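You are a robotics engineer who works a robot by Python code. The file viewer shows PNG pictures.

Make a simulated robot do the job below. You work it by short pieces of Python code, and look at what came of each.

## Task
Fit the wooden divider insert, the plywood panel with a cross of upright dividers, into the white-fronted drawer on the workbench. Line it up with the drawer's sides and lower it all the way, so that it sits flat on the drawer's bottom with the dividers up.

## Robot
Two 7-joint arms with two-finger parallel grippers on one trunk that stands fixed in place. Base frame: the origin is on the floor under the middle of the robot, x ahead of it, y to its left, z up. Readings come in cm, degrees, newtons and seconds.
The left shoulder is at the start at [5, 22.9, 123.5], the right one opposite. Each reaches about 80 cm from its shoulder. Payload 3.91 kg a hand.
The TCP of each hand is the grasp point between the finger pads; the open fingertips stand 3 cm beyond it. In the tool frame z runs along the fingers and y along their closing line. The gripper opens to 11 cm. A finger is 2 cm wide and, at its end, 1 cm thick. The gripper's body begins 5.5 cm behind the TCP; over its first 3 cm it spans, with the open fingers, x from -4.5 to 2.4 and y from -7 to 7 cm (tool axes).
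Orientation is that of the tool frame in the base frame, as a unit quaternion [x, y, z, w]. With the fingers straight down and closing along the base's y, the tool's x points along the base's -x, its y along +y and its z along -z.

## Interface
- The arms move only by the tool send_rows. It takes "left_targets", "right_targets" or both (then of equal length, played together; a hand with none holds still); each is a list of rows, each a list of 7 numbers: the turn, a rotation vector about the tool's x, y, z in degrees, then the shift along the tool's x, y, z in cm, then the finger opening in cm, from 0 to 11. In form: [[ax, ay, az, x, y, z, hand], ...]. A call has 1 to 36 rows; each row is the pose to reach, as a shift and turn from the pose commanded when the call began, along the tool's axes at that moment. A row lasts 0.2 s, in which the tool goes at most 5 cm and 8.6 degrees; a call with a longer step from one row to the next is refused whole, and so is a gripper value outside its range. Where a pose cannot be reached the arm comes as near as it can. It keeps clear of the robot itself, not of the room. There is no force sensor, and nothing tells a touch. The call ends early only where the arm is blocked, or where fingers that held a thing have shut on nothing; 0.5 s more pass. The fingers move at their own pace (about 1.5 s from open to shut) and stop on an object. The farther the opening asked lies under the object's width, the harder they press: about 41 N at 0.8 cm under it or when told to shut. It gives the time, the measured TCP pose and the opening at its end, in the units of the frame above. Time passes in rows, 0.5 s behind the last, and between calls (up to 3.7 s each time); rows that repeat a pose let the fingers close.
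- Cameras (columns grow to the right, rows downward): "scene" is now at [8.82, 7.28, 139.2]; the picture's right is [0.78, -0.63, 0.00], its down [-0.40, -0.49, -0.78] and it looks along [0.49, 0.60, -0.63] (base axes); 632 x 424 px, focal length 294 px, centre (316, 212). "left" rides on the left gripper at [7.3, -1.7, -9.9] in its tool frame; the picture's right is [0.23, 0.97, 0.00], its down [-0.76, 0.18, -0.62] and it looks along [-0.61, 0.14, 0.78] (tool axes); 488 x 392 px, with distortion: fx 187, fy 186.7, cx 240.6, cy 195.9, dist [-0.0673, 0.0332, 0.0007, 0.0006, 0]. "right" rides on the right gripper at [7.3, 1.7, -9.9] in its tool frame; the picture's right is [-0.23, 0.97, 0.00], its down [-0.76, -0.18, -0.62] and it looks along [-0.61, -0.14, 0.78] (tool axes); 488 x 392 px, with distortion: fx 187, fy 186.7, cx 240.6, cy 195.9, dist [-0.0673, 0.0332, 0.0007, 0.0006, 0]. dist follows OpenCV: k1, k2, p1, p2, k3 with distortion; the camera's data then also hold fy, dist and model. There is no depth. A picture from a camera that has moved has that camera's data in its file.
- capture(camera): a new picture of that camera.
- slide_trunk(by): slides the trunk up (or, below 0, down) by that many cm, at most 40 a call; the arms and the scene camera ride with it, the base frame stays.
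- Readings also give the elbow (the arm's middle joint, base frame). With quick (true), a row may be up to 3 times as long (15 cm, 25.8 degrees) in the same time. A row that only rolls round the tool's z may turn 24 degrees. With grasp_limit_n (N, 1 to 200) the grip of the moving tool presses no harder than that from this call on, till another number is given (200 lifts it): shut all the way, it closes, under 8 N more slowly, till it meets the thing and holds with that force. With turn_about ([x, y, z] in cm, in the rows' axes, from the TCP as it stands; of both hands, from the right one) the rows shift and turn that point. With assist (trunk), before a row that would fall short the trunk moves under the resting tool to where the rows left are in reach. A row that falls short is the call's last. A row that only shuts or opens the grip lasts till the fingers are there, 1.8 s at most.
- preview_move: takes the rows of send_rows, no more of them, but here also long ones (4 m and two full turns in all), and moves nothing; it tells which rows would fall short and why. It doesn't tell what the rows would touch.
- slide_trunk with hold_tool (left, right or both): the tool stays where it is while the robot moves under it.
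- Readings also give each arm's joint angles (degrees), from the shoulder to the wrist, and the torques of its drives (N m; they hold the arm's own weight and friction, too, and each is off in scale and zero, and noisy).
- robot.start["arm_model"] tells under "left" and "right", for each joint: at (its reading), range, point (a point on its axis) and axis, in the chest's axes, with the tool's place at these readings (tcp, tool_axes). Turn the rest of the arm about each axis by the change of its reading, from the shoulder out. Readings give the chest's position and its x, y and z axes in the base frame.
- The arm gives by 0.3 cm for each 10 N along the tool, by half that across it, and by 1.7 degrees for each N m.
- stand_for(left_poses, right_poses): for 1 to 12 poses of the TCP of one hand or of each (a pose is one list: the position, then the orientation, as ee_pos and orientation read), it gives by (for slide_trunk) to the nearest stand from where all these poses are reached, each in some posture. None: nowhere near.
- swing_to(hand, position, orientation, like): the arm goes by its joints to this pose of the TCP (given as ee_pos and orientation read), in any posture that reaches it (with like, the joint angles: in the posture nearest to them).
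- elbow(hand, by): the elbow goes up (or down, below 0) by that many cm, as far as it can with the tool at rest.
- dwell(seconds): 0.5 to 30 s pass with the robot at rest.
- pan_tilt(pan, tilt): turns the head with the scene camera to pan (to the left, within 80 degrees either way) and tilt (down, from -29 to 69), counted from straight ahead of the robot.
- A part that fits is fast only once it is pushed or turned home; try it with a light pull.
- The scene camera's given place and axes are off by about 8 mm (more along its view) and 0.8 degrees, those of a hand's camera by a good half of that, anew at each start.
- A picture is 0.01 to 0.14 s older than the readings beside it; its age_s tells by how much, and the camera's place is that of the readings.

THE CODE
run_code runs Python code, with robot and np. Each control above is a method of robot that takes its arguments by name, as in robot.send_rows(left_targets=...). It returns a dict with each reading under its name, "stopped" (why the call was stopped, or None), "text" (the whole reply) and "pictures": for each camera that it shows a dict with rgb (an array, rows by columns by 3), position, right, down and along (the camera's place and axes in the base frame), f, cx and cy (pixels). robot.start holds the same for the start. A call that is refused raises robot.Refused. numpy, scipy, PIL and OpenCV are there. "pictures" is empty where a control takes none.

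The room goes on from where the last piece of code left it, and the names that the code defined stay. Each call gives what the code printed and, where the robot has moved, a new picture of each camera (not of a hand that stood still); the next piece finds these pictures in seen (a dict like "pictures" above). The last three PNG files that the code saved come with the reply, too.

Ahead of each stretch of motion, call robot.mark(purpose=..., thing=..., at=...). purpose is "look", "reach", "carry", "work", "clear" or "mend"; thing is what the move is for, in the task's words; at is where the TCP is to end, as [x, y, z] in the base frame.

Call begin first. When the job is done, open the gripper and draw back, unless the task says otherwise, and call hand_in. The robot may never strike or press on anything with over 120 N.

Request:
begin()

```text
The code runs in /workdir/runs/start0.
t: 0.0
left_ee_pos: [17.73, 22.75, 130.88]
left_orientation: [0.0, 1.0, 0.0, -0.001]
left_opening: 10.97
left_joint angles: [10.7, 124.6, 48.3, 129.9, -24.1, 101.5, -119.4]
left_joint torques: [2.4, 5.03, 1.41, -4.65, 0.07, 0.01, 0.01]
left_elbow: [2.82, 47.4, 142.34]
right_ee_pos: [28.76, 2.06, 130.99]
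right_orientation: [0.0, 1.0, 0.001, 0.001]
right_opening: 11.02
right_joint angles: [131.7, 12.1, -82.8, 96.9, -47.1, 98.6, -89.1]
right_joint torques: [9.55, 2.01, 4.97, -4.4, -0.1, 0.01, -0.01]
right_elbow: [27.83, -27.62, 144.22]
trunk travel left (down, up): [-45.5, 4.8]
chest position: [-0.01, -0.01, 123.5]
chest axes: [[1.0, 0.0004, 0.0], [-0.0004, 1.0, 0.0], [0.0, 0.0, 1.0]]
head pan, tilt: [51.0, 39.2]
at 0 s; pictures: scene, right, left
```

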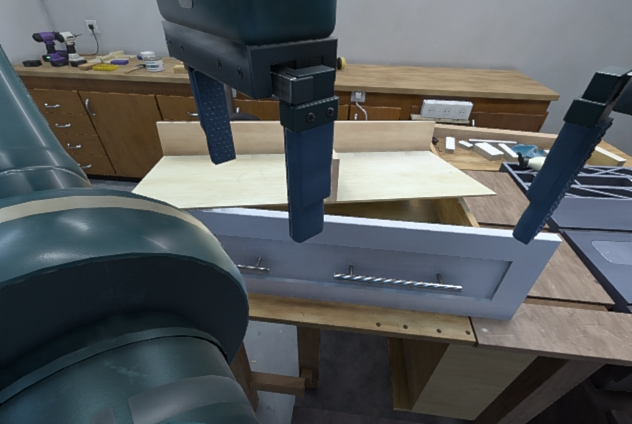

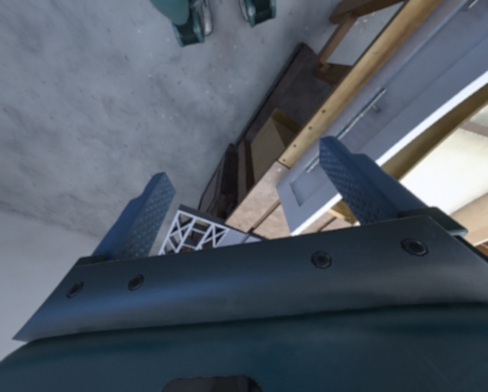

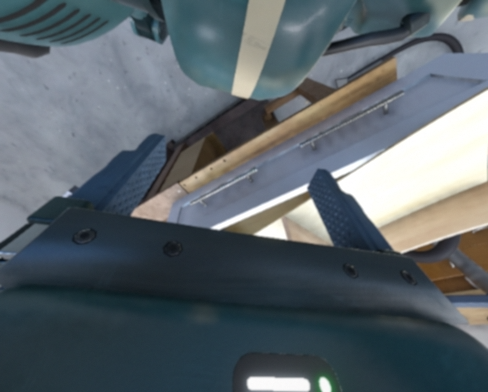

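```python
import cv2, json
from PIL import Image
print(robot.start.keys())
print(robot.start['text'])
print(robot.start['arm_model'])
for k,p in robot.start['pictures'].items():
    print(k,{a:b for a,b in p.items() if a!='rgb'})
def save(p,name,s=2,box=None):
    im=p['rgb'] if isinstance(p,dict) else p
    if box: im=im[box[1]:box[3],box[0]:box[2]]
    Image.fromarray(cv2.resize(np.ascontiguousarray(im),None,fx=s,fy=s,interpolation=cv2.INTER_CUBIC)).save(name)
for k,p in robot.start['pictures'].items(): save(p,k+'0.png',3 if k!='scene' else 2.5)
```

```text
dict_keys(['stopped', 'text', 't', 'left_ee_pos', 'left_orientation', 'left_opening', 'left_joint angles', 'left_joint torques', 'left_elbow', 'right_ee_pos', 'right_orientation', 'right_opening', 'right_joint angles', 'right_joint torques', 'right_elbow', 'trunk travel left (down, up)', 'chest position', 'chest axes', 'head pan, tilt', 'pictures', 'arm_model'])
t: 0.0
left_ee_pos: [17.73, 22.75, 130.88]
left_orientation: [0.0, 1.0, 0.0, -0.001]
left_opening: 10.97
left_joint angles: [10.7, 124.6, 48.3, 129.9, -24.1, 101.5, -119.4]
left_joint torques: [2.4, 5.03, 1.41, -4.65, 0.07, 0.01, 0.01]
left_elbow: [2.82, 47.4, 142.34]
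right_ee_pos: [28.76, 2.06, 130.99]
right_orientation: [0.0, 1.0, 0.001, 0.001]
right_opening: 11.02
right_joint angles: [131.7, 12.1, -82.8, 96.9, -47.1, 98.6, -89.1]
right_joint torques: [9.55, 2.01, 4.97, -4.4, -0.1, 0.01, -0.01]
right_elbow: [27.83, -27.62, 144.22]
trunk travel left (down, up): [-45.5, 4.8]
chest position: [-0.01, -0.01, 123.5]
chest axes: [[1.0, 0.0004, 0.0], [-0.0004, 1.0, 0.0], [0.0, 0.0, 1.0]]
head pan, tilt: [51.0, 39.2]
{'left': {'at': [10.67, 124.57, 48.32, 129.95, -24.09, 101.5, -119.38], 'range': [[-66.0, 170.0], [-23.0, 147.0], [-147.0, 147.0], [2.0, 144.0], [-164.0, 164.0], [-115.0, 115.0], [-172.0, 172.0]], 'point': [[5.0, 16.46, 0.0], [5.0, 22.9, 0.0], [4.02, 30.56, 5.19], [2.82, 47.58, 18.74], [7.97, 40.1, 22.45], [17.79, 22.69, 26.52], [17.79, 22.69, 21.02]], 'axis': [[0.0, -1.0, 0.0], [0.9827, 0.0, 0.1851], [0.105, -0.8235, -0.5576], [0.8353, 0.3773, -0.3999], [-0.4812, 0.8536, -0.1997], [0.8711, 0.4911, 0.0002], [-0.0003, 0.0002, 1.0]], 'slides': [False, False, False, False, False, False, False], 'tcp': [17.8, 22.69, 7.52], 'tool_axes': [[-1.0, -0.0006, -0.0003], [-0.0006, 1.0, -0.0002], [0.0003, -0.0002, -1.0]]}, 'right': {'at': [131.69, 12.08, -82.84, 96.91, -47.09, 98.6, -89.06], 'range': [[-66.0, 170.0], [-23.0, 147.0], [-147.0, 147.0], [2.0, 144.0], [-164.0, 164.0], [-115.0, 115.0], [-172.0, 172.0]], 'point': [[5.0, -16.46, 0.0], [5.0, -22.9, 0.0], [11.79, -24.85, 6.05], [27.78, -27.45, 20.62], [29.09, -18.14, 23.42], [28.76, 2.02, 26.51], [28.76, 2.03, 21.01]], 'axis': [[0.0, -1.0, 0.0], [0.6651, 0.0, -0.7467], [0.7302, -0.2093, 0.6504], [-0.6794, -0.1219, 0.7235], [-0.0162, 0.9884, 0.1513], [-0.9999, -0.0163, -0.0007], [0.0007, 0.0019, -1.0]], 'slides': [False, False, False, False, False, False, False], 'tcp': [28.77, 2.05, 7.51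], 'tool_axes': [[-1.0, 0.0001, -0.0007], [0.0001, 1.0, 0.0019], [0.0007, 0.0019, -1.0]]}}
scene {'position': array([  8.82,   7.28, 139.2 ]), 'right': array([ 0.7776, -0.6287,  0.    ]), 'down': array([-0.3973, -0.4914, -0.775 ]), 'along': array([ 0.4873,  0.6027, -0.6319]), 'f': 293.7, 'cx': 316.0, 'cy': 212.0, 'age_s': 0.035}
right {'position': array([ 21.41,   3.73, 140.96]), 'right': array([2.267e-01, 9.740e-01, 7.000e-04]), 'down': array([ 0.7615, -0.1777,  0.6233]), 'along': array([ 0.6072, -0.1408, -0.782 ]), 'f': 187.0, 'cx': 240.6, 'cy': 195.9, 'fy': 186.7, 'dist': array([-0.0673,  0.0332,  0.0007,  0.0006,  0.    ]), 'model': 'radial', 'age_s': 0.033}
left {'position': array([ 10.38,  20.93, 140.94]), 'right': array([-0.2282,  0.9736, -0.0015]), 'down': array([0.761 , 0.1794, 0.6234]), 'along': array([ 0.6072,  0.1411, -0.7819]), 'f': 187.0, 'cx': 240.6, 'cy': 195.9, 'fy': 186.7, 'dist': array([-0.0673,  0.0332,  0.0007,  0.0006,  0.    ]), 'model': 'radial', 'age_s': 0.025}
at 0 s; pictures: scene0.png, right0.png, left0.png
```

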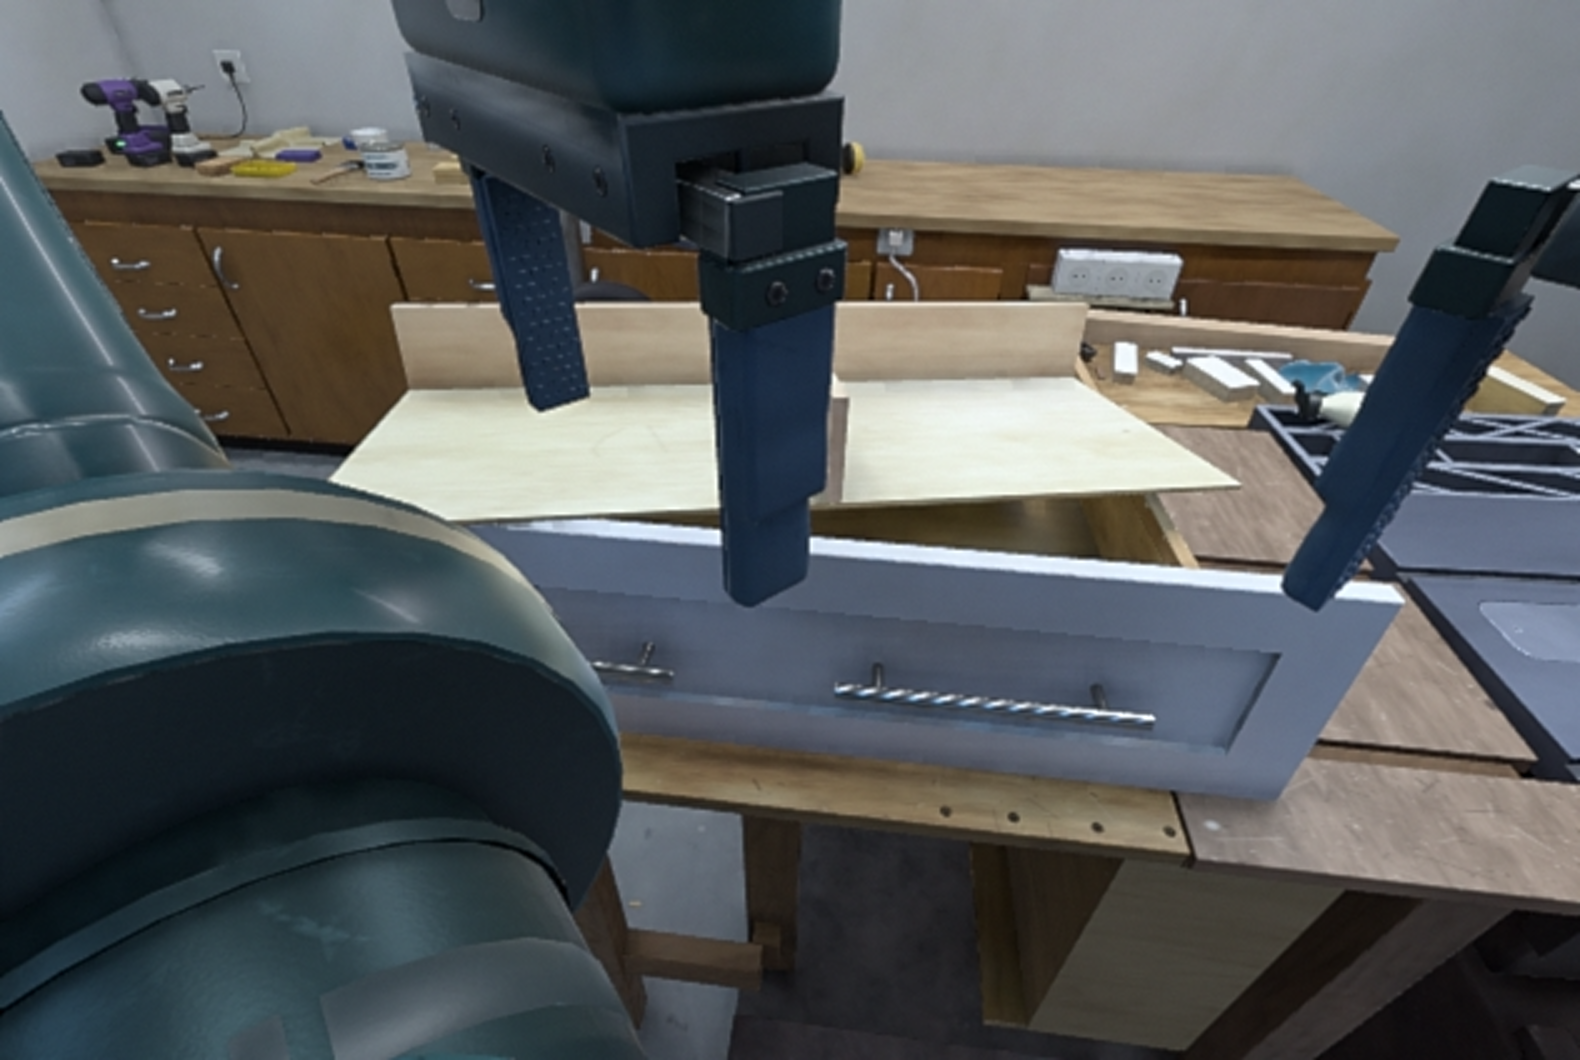

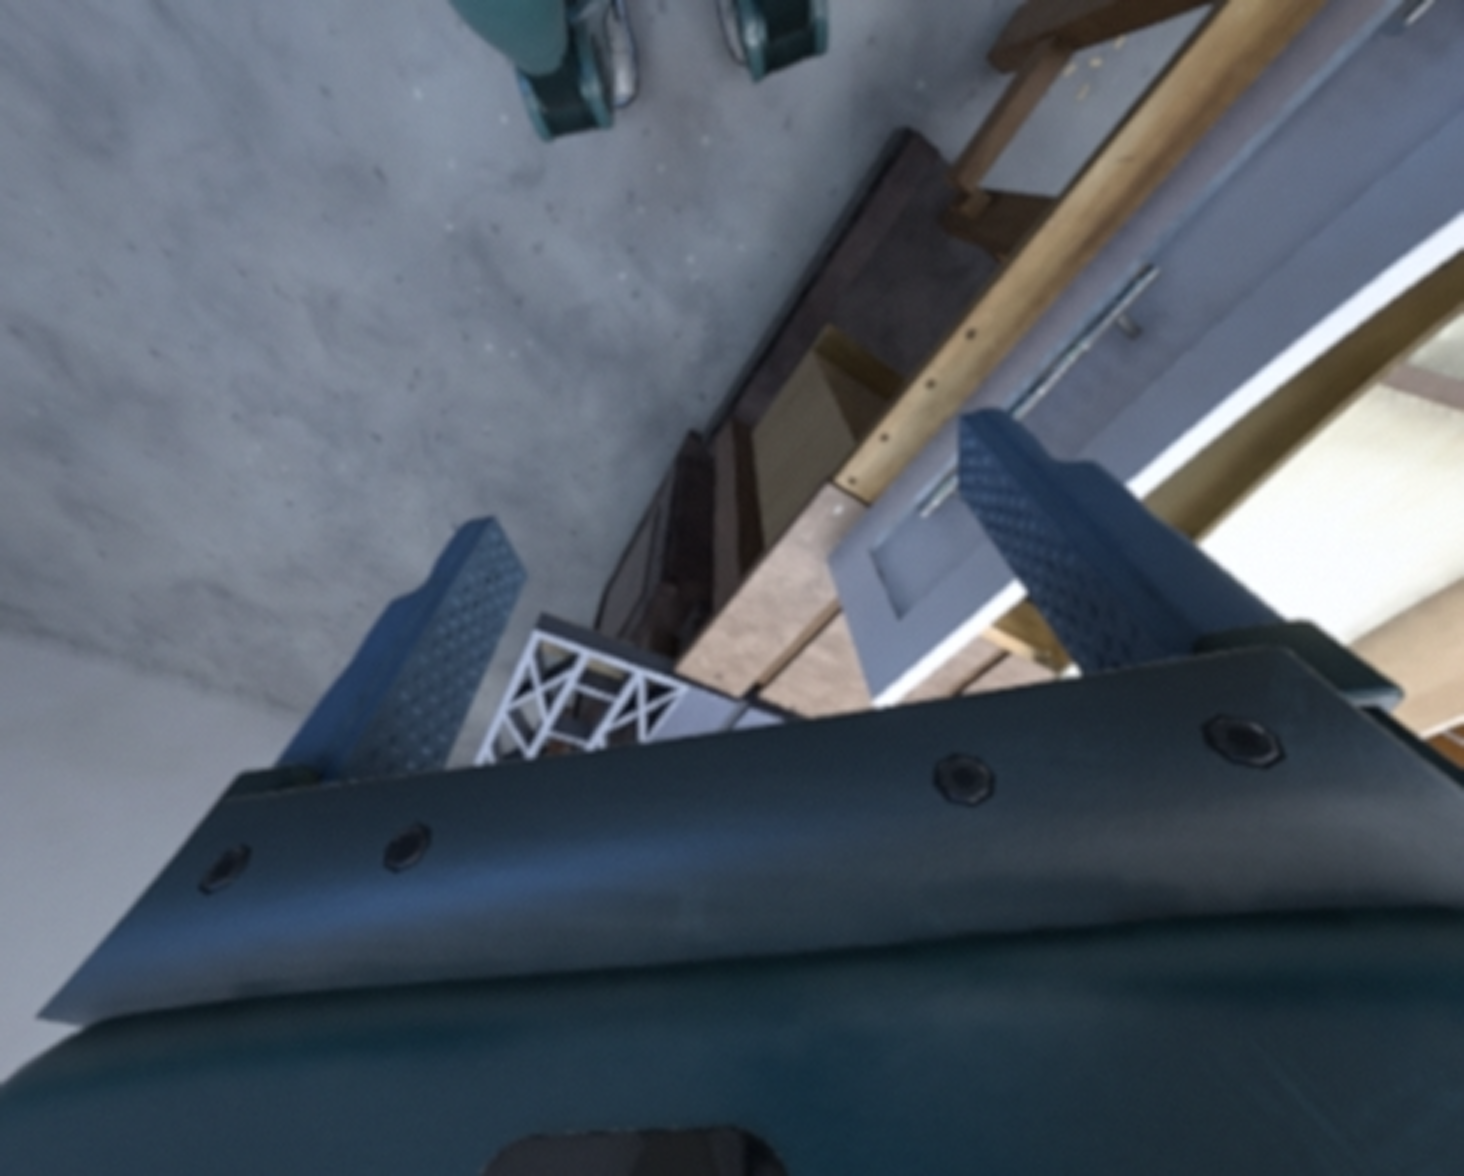

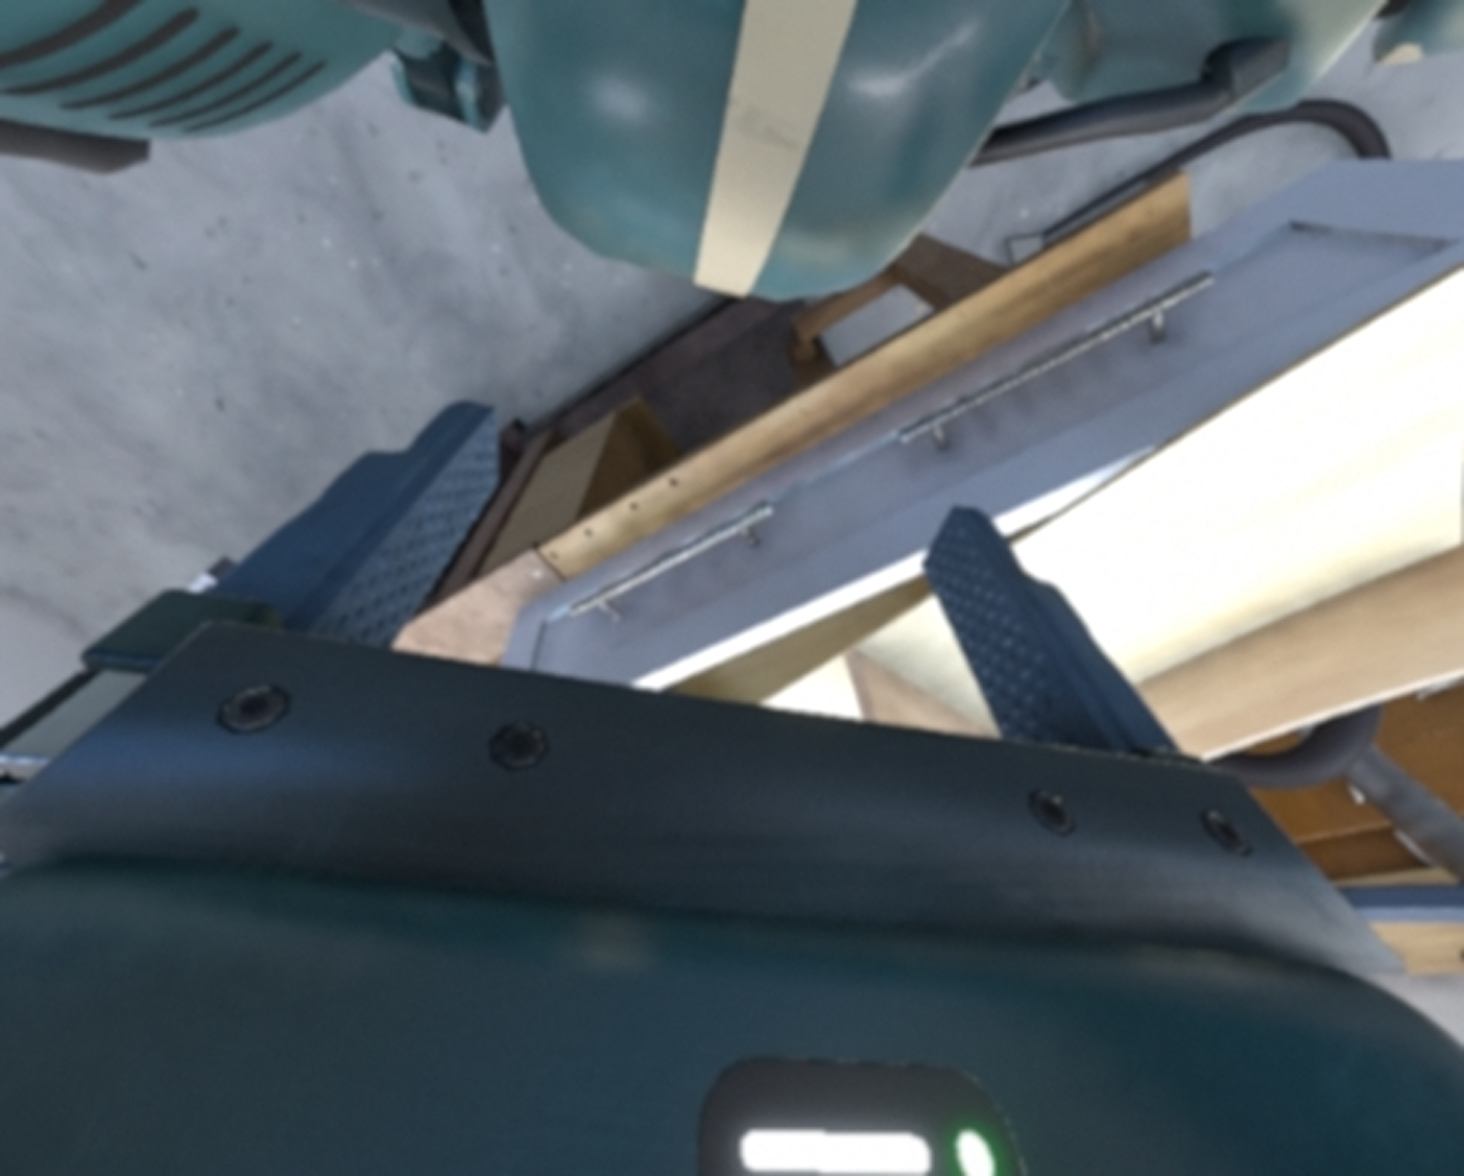

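```python
from scipy.spatial.transform import Rotation as Rot
from scipy.optimize import least_squares
def K_of(p): return np.array([[p['f'],0,p['cx']],[0,p.get('fy',p['f']),p['cy']],[0,0,1.]])
def Rc(p): return np.array([p['right'],p['down'],p['along']],float).T
def ray(p,uv):
    uv=np.array(uv,float).reshape(-1,1,2)
    d=np.array(p.get('dist',np.zeros(5)),float)
    n=cv2.undistortPointsIter(uv,K_of(p),d,None,None,(cv2.TERM_CRITERIA_COUNT|cv2.TERM_CRITERIA_EPS,100,1e-9)).reshape(-1,2)
    v=np.c_[n,np.ones(len(n))]@Rc(p).T
    v/=np.linalg.norm(v,axis=1,keepdims=True)
    return v[0] if len(v)==1 else v
def proj(p,X):
    X=np.array(X,float).reshape(-1,3)
    c=(X-p['position'])@Rc(p)
    x=c[:,0]/c[:,2];y=c[:,1]/c[:,2]
    k1,k2,p1,p2,k3=p.get('dist',np.zeros(5))
    r2=x*x+y*y;g=1+k1*r2+k2*r2*r2+k3*r2**3
    xd=x*g+2*p1*x*y+p2*(r2+2*x*x);yd=y*g+p1*(r2+2*y*y)+2*p2*x*y
    o=np.c_[xd*p['f']+p['cx'],yd*p.get('fy',p['f'])+p['cy']]
    o[c[:,2]<=0]=np.nan
    return o
def tri(obs):
    A=np.zeros((3,3));b=np.zeros(3)
    for p,uv in obs:
        d=ray(p,uv);M=np.eye(3)-np.outer(d,d);A+=M;b+=M@p['position']
    X=np.linalg.solve(A,b)
    return X,[np.round(proj(p,X)[0]-uv,1) for p,uv in obs]
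def onz(p,uv,z):
    d=ray(p,uv);return p['position']+d*(z-p['position'][2])/d[2]
S0,R0,L0=[robot.start['pictures'][k] for k in('scene','right','left')]
def u(xy,s): return (np.array(xy,float)+.5)/s-.5
pts={'s1':[(945,811),(970,334),(673,482)],'s2':[(1013,817),(930,384),(634,507)],'s3':[(1097,827),(884,437),(589,533)],'s4':[(1169,831),(852,481),(554,555)],
'frontTR':[(1402,603),(875,700),None],'frontBR':[(1277,799),(829,560),None],'h_r_l':[(836,690),(1157,268),(772,510)],'h_r_r':[(1154,720),(922,514),(570,611)],
'h_l_r':[(673,674),None,(902,438)],'shortdiv_base':[(838,503),(1385,370),(850,652)],'rec_TR':[(1281,653),(900,620),None]}
for n,(a,b,c) in pts.items():
    obs=[(p,u(q,s)) for p,q,s in((S0,a,2.5),(R0,b,3),(L0,c,3)) if q]
    X,e=tri(obs);print(n,X.round(1),e)
```

```text
s1 [38.3 22.7 87.4] [array([ 7.3, -3.4]), array([-0.2, -3.1]), array([ 2.1, -1.6])]
s2 [42.1 19.1 87.4] [array([ 8. , -3.9]), array([-0.1, -3. ]), array([ 2.1, -1.9])]
s3 [46.7 14.5 87.2] [array([ 8.7, -4.1]), array([ 0. , -2.9]), array([ 2.1, -2.1])]
s4 [50.7 10.9 87.3] [array([ 9.5, -4.4]), array([-0.2, -3.3]), array([ 2.2, -1.8])]
frontTR [81.2  9.8 92.8] [array([-1.6, -2.3]), array([-1.4, -0.5])]
frontBR [77.   8.2 66.6] [array([-1.1, -1.5]), array([-0.8, -0.2])]
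h_r_l [33.5 31.2 97.8] [array([ 4.9, -4.7]), array([-1.7, -2.5]), array([ 1.8, -2.1])]
h_r_r [48.9 15.  98.4] [array([ 9.5, -5.6]), array([-0.7, -4.1]), array([ 2.5, -1.7])]
h_l_r [24.3 39.1 98.4] [array([ 2.8, -2.2]), array([ 0.9, -2.5])]
shortdiv_base [ 39.6  38.9 107.4] [array([ 3.2, -5.9]), array([-3.9, -1.8]), array([ 1.2, -2.8])]
rec_TR [71.8 14.4 88.6] [array([-1.2, -1.9]), array([-1.2, -0.4])]
at 0 s; pictures: none, as the robot has not moved
```

```python
def crop(p,name,box,s=6,marks=None,lines=None,gam=1.0):
    im=p['rgb'] if isinstance(p,dict) else p
    x0,y0,x1,y1=box
    c=cv2.resize(np.ascontiguousarray(im[y0:y1,x0:x1]),None,fx=s,fy=s,interpolation=cv2.INTER_CUBIC)
    if gam!=1: c=(255*(c/255.)**gam).astype(np.uint8)
    c=np.ascontiguousarray(c.astype(np.uint8))
    st=10 if s>=5 else (20 if s>=3 else 50)
    for x in range((x0+st-1)//st*st,x1,st):
        X=int((x-x0+.5)*s);cv2.line(c,(X,0),(X,7),(255,0,0),1);cv2.putText(c,str(x),(X-12,19),0,0.4,(255,0,0),1)
    for y in range((y0+st-1)//st*st,y1,st):
        Y=int((y-y0+.5)*s);cv2.line(c,(0,Y),(7,Y),(255,0,0),1);cv2.putText(c,str(y),(9,Y+4),0,0.4,(255,0,0),1)
    f=lambda q:(int(round(((q[0]-x0+.5)*s-.5)*16)),int(round(((q[1]-y0+.5)*s-.5)*16)))
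    for m in (marks if marks is not None else []):
        if np.all(np.isfinite(m)) and np.all(np.abs(m)<3000): cv2.circle(c,f(m),3*16,(255,0,0),1,cv2.LINE_AA,4)
    for L,col in (lines or []):
        for a,b in zip(L[:-1],L[1:]):
            if np.all(np.isfinite([a,b])) and np.all(np.abs([a,b])<1500): cv2.line(c,f(a),f(b),col,1,cv2.LINE_AA,4)
    Image.fromarray(c).save(name)
crop(S0,'a.png',(400,105,580,260),8)
crop(S0,'b.png',(120,105,360,250),6)
crop(R0,'c.png',(260,60,488,260),6)
```

```text
at 0 s; pictures: a.png, b.png, c.png
```

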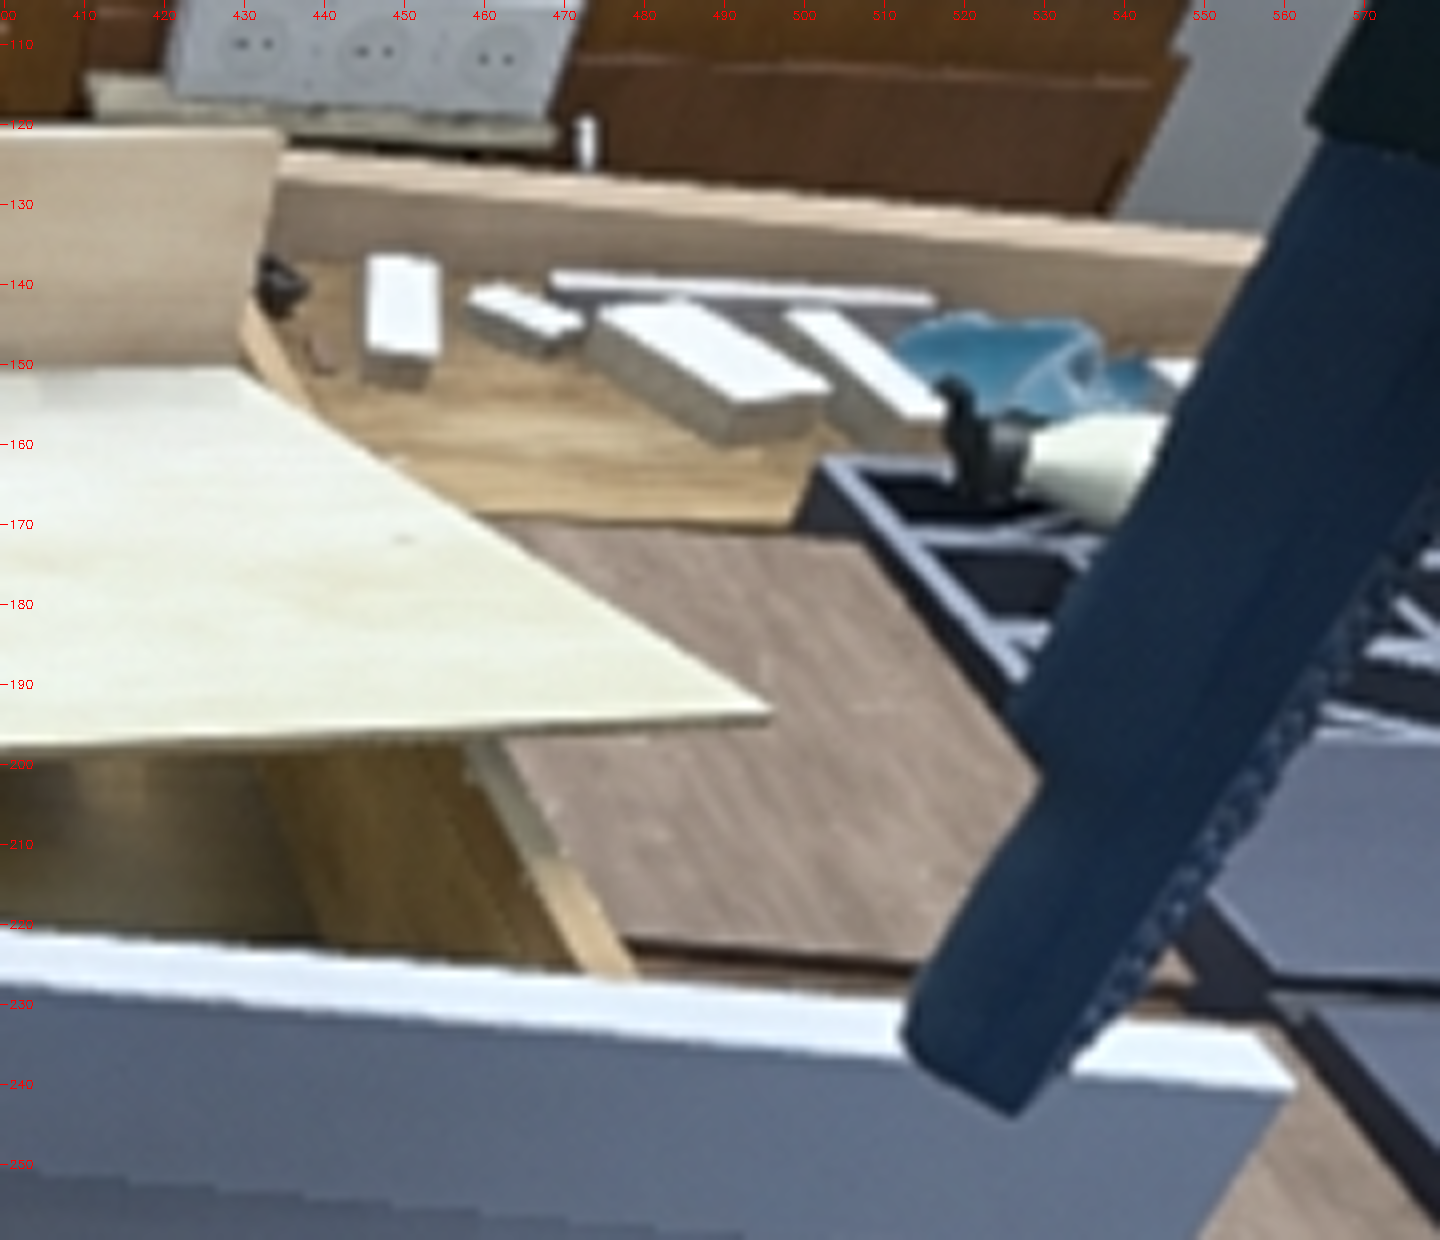

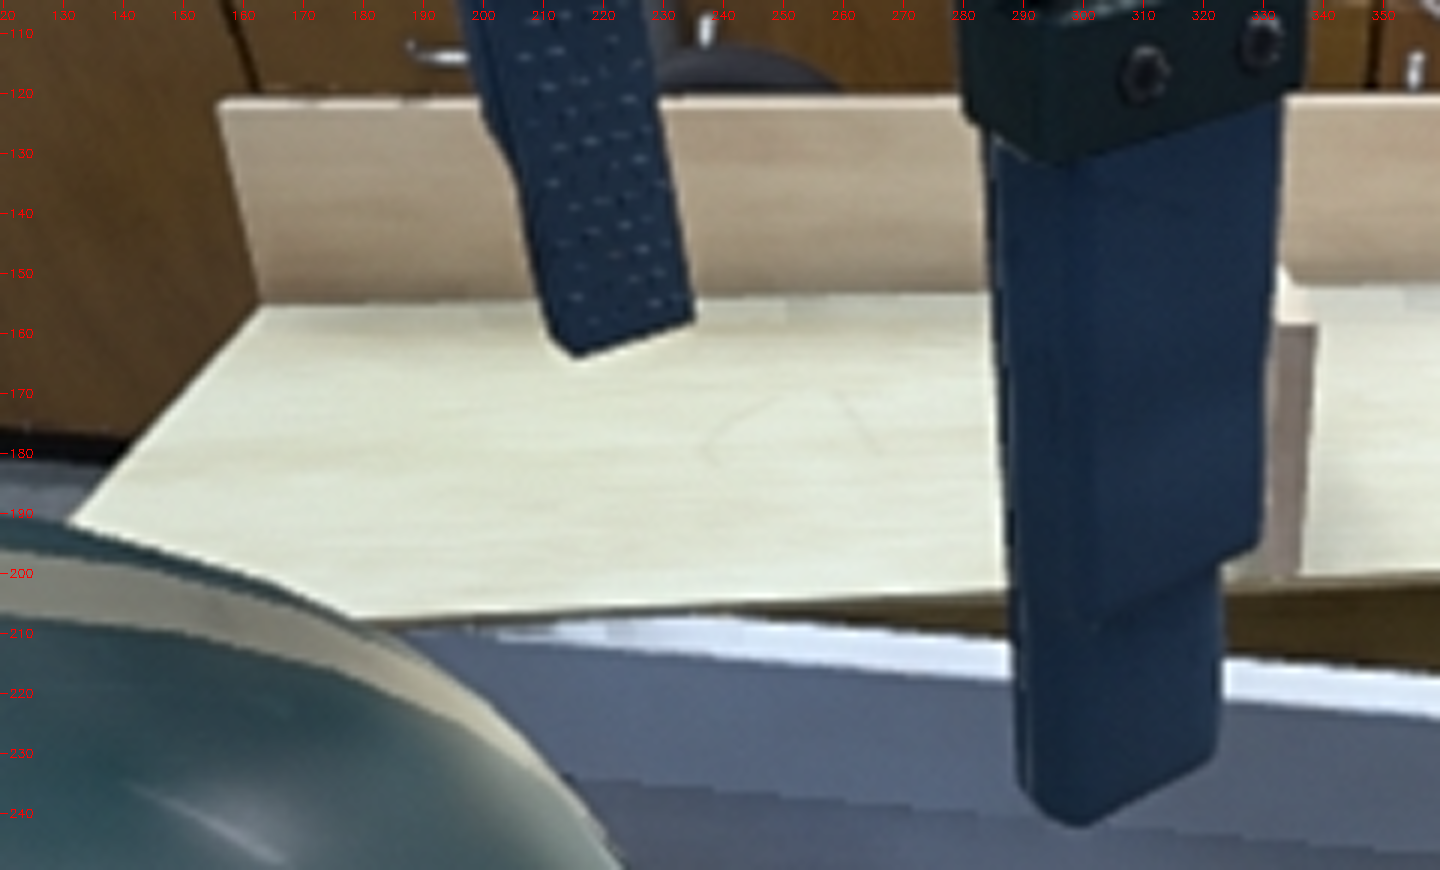

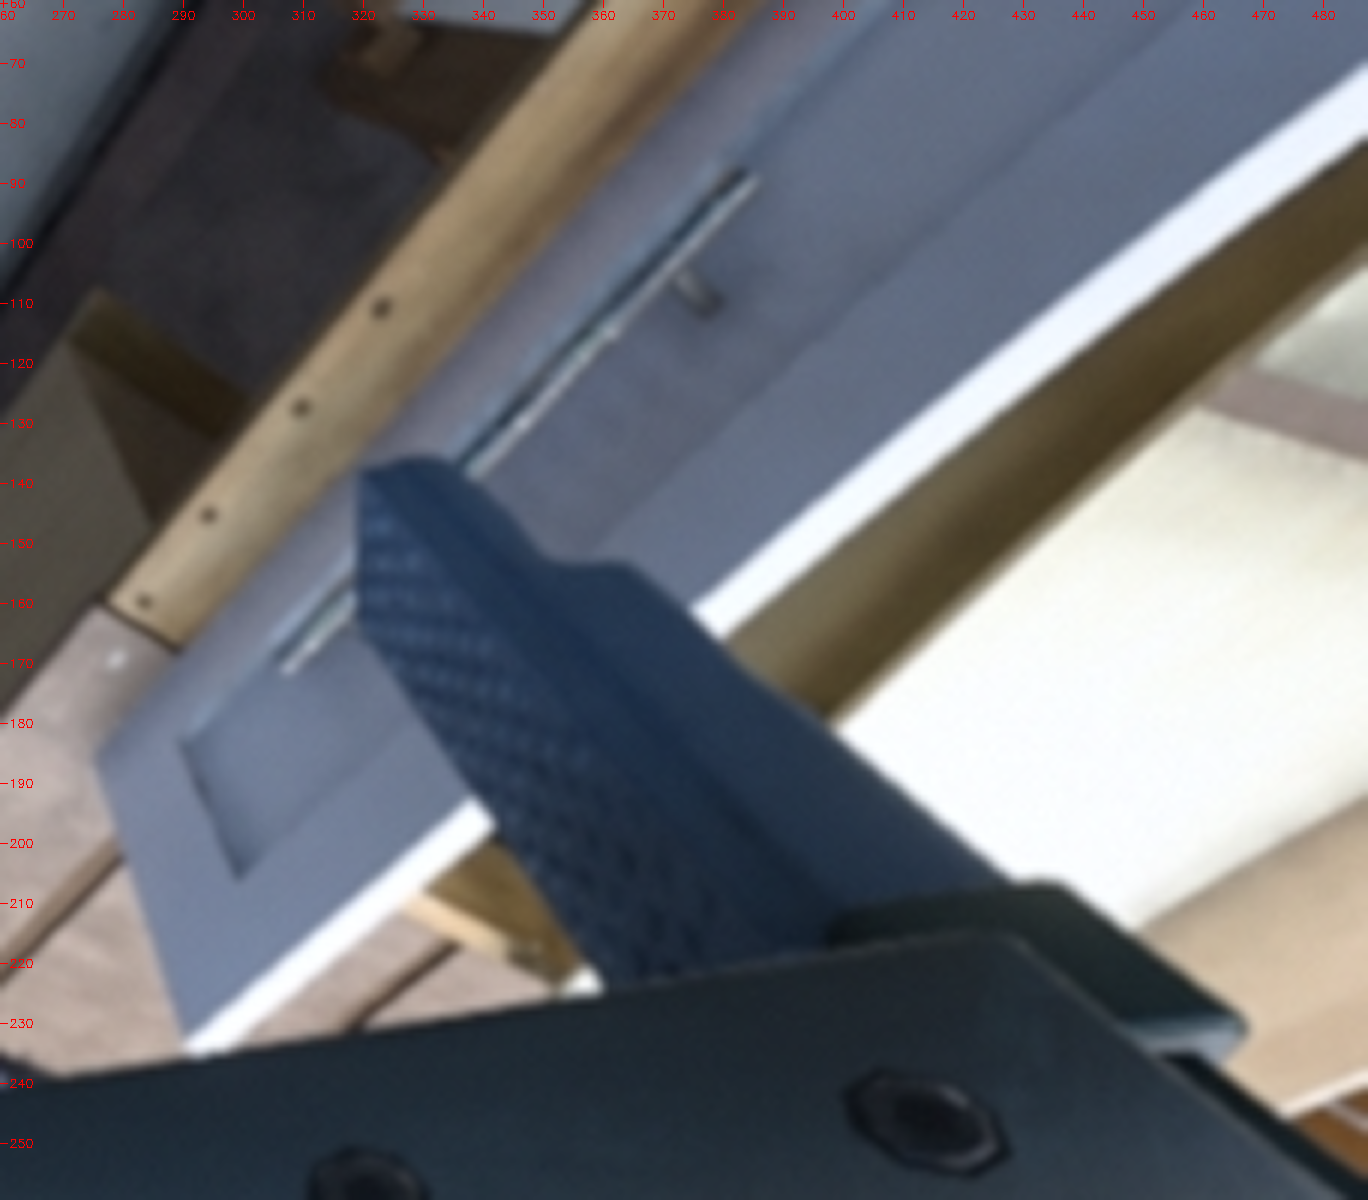

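```python
crop(S0,'a.png',(300,230,580,424),5)
crop(L0,'b.png',(150,130,350,260),7)
crop(L0,'c.png',(290,40,488,270),6)
```

```text
at 0 s; pictures: a.png, b.png, c.png
```

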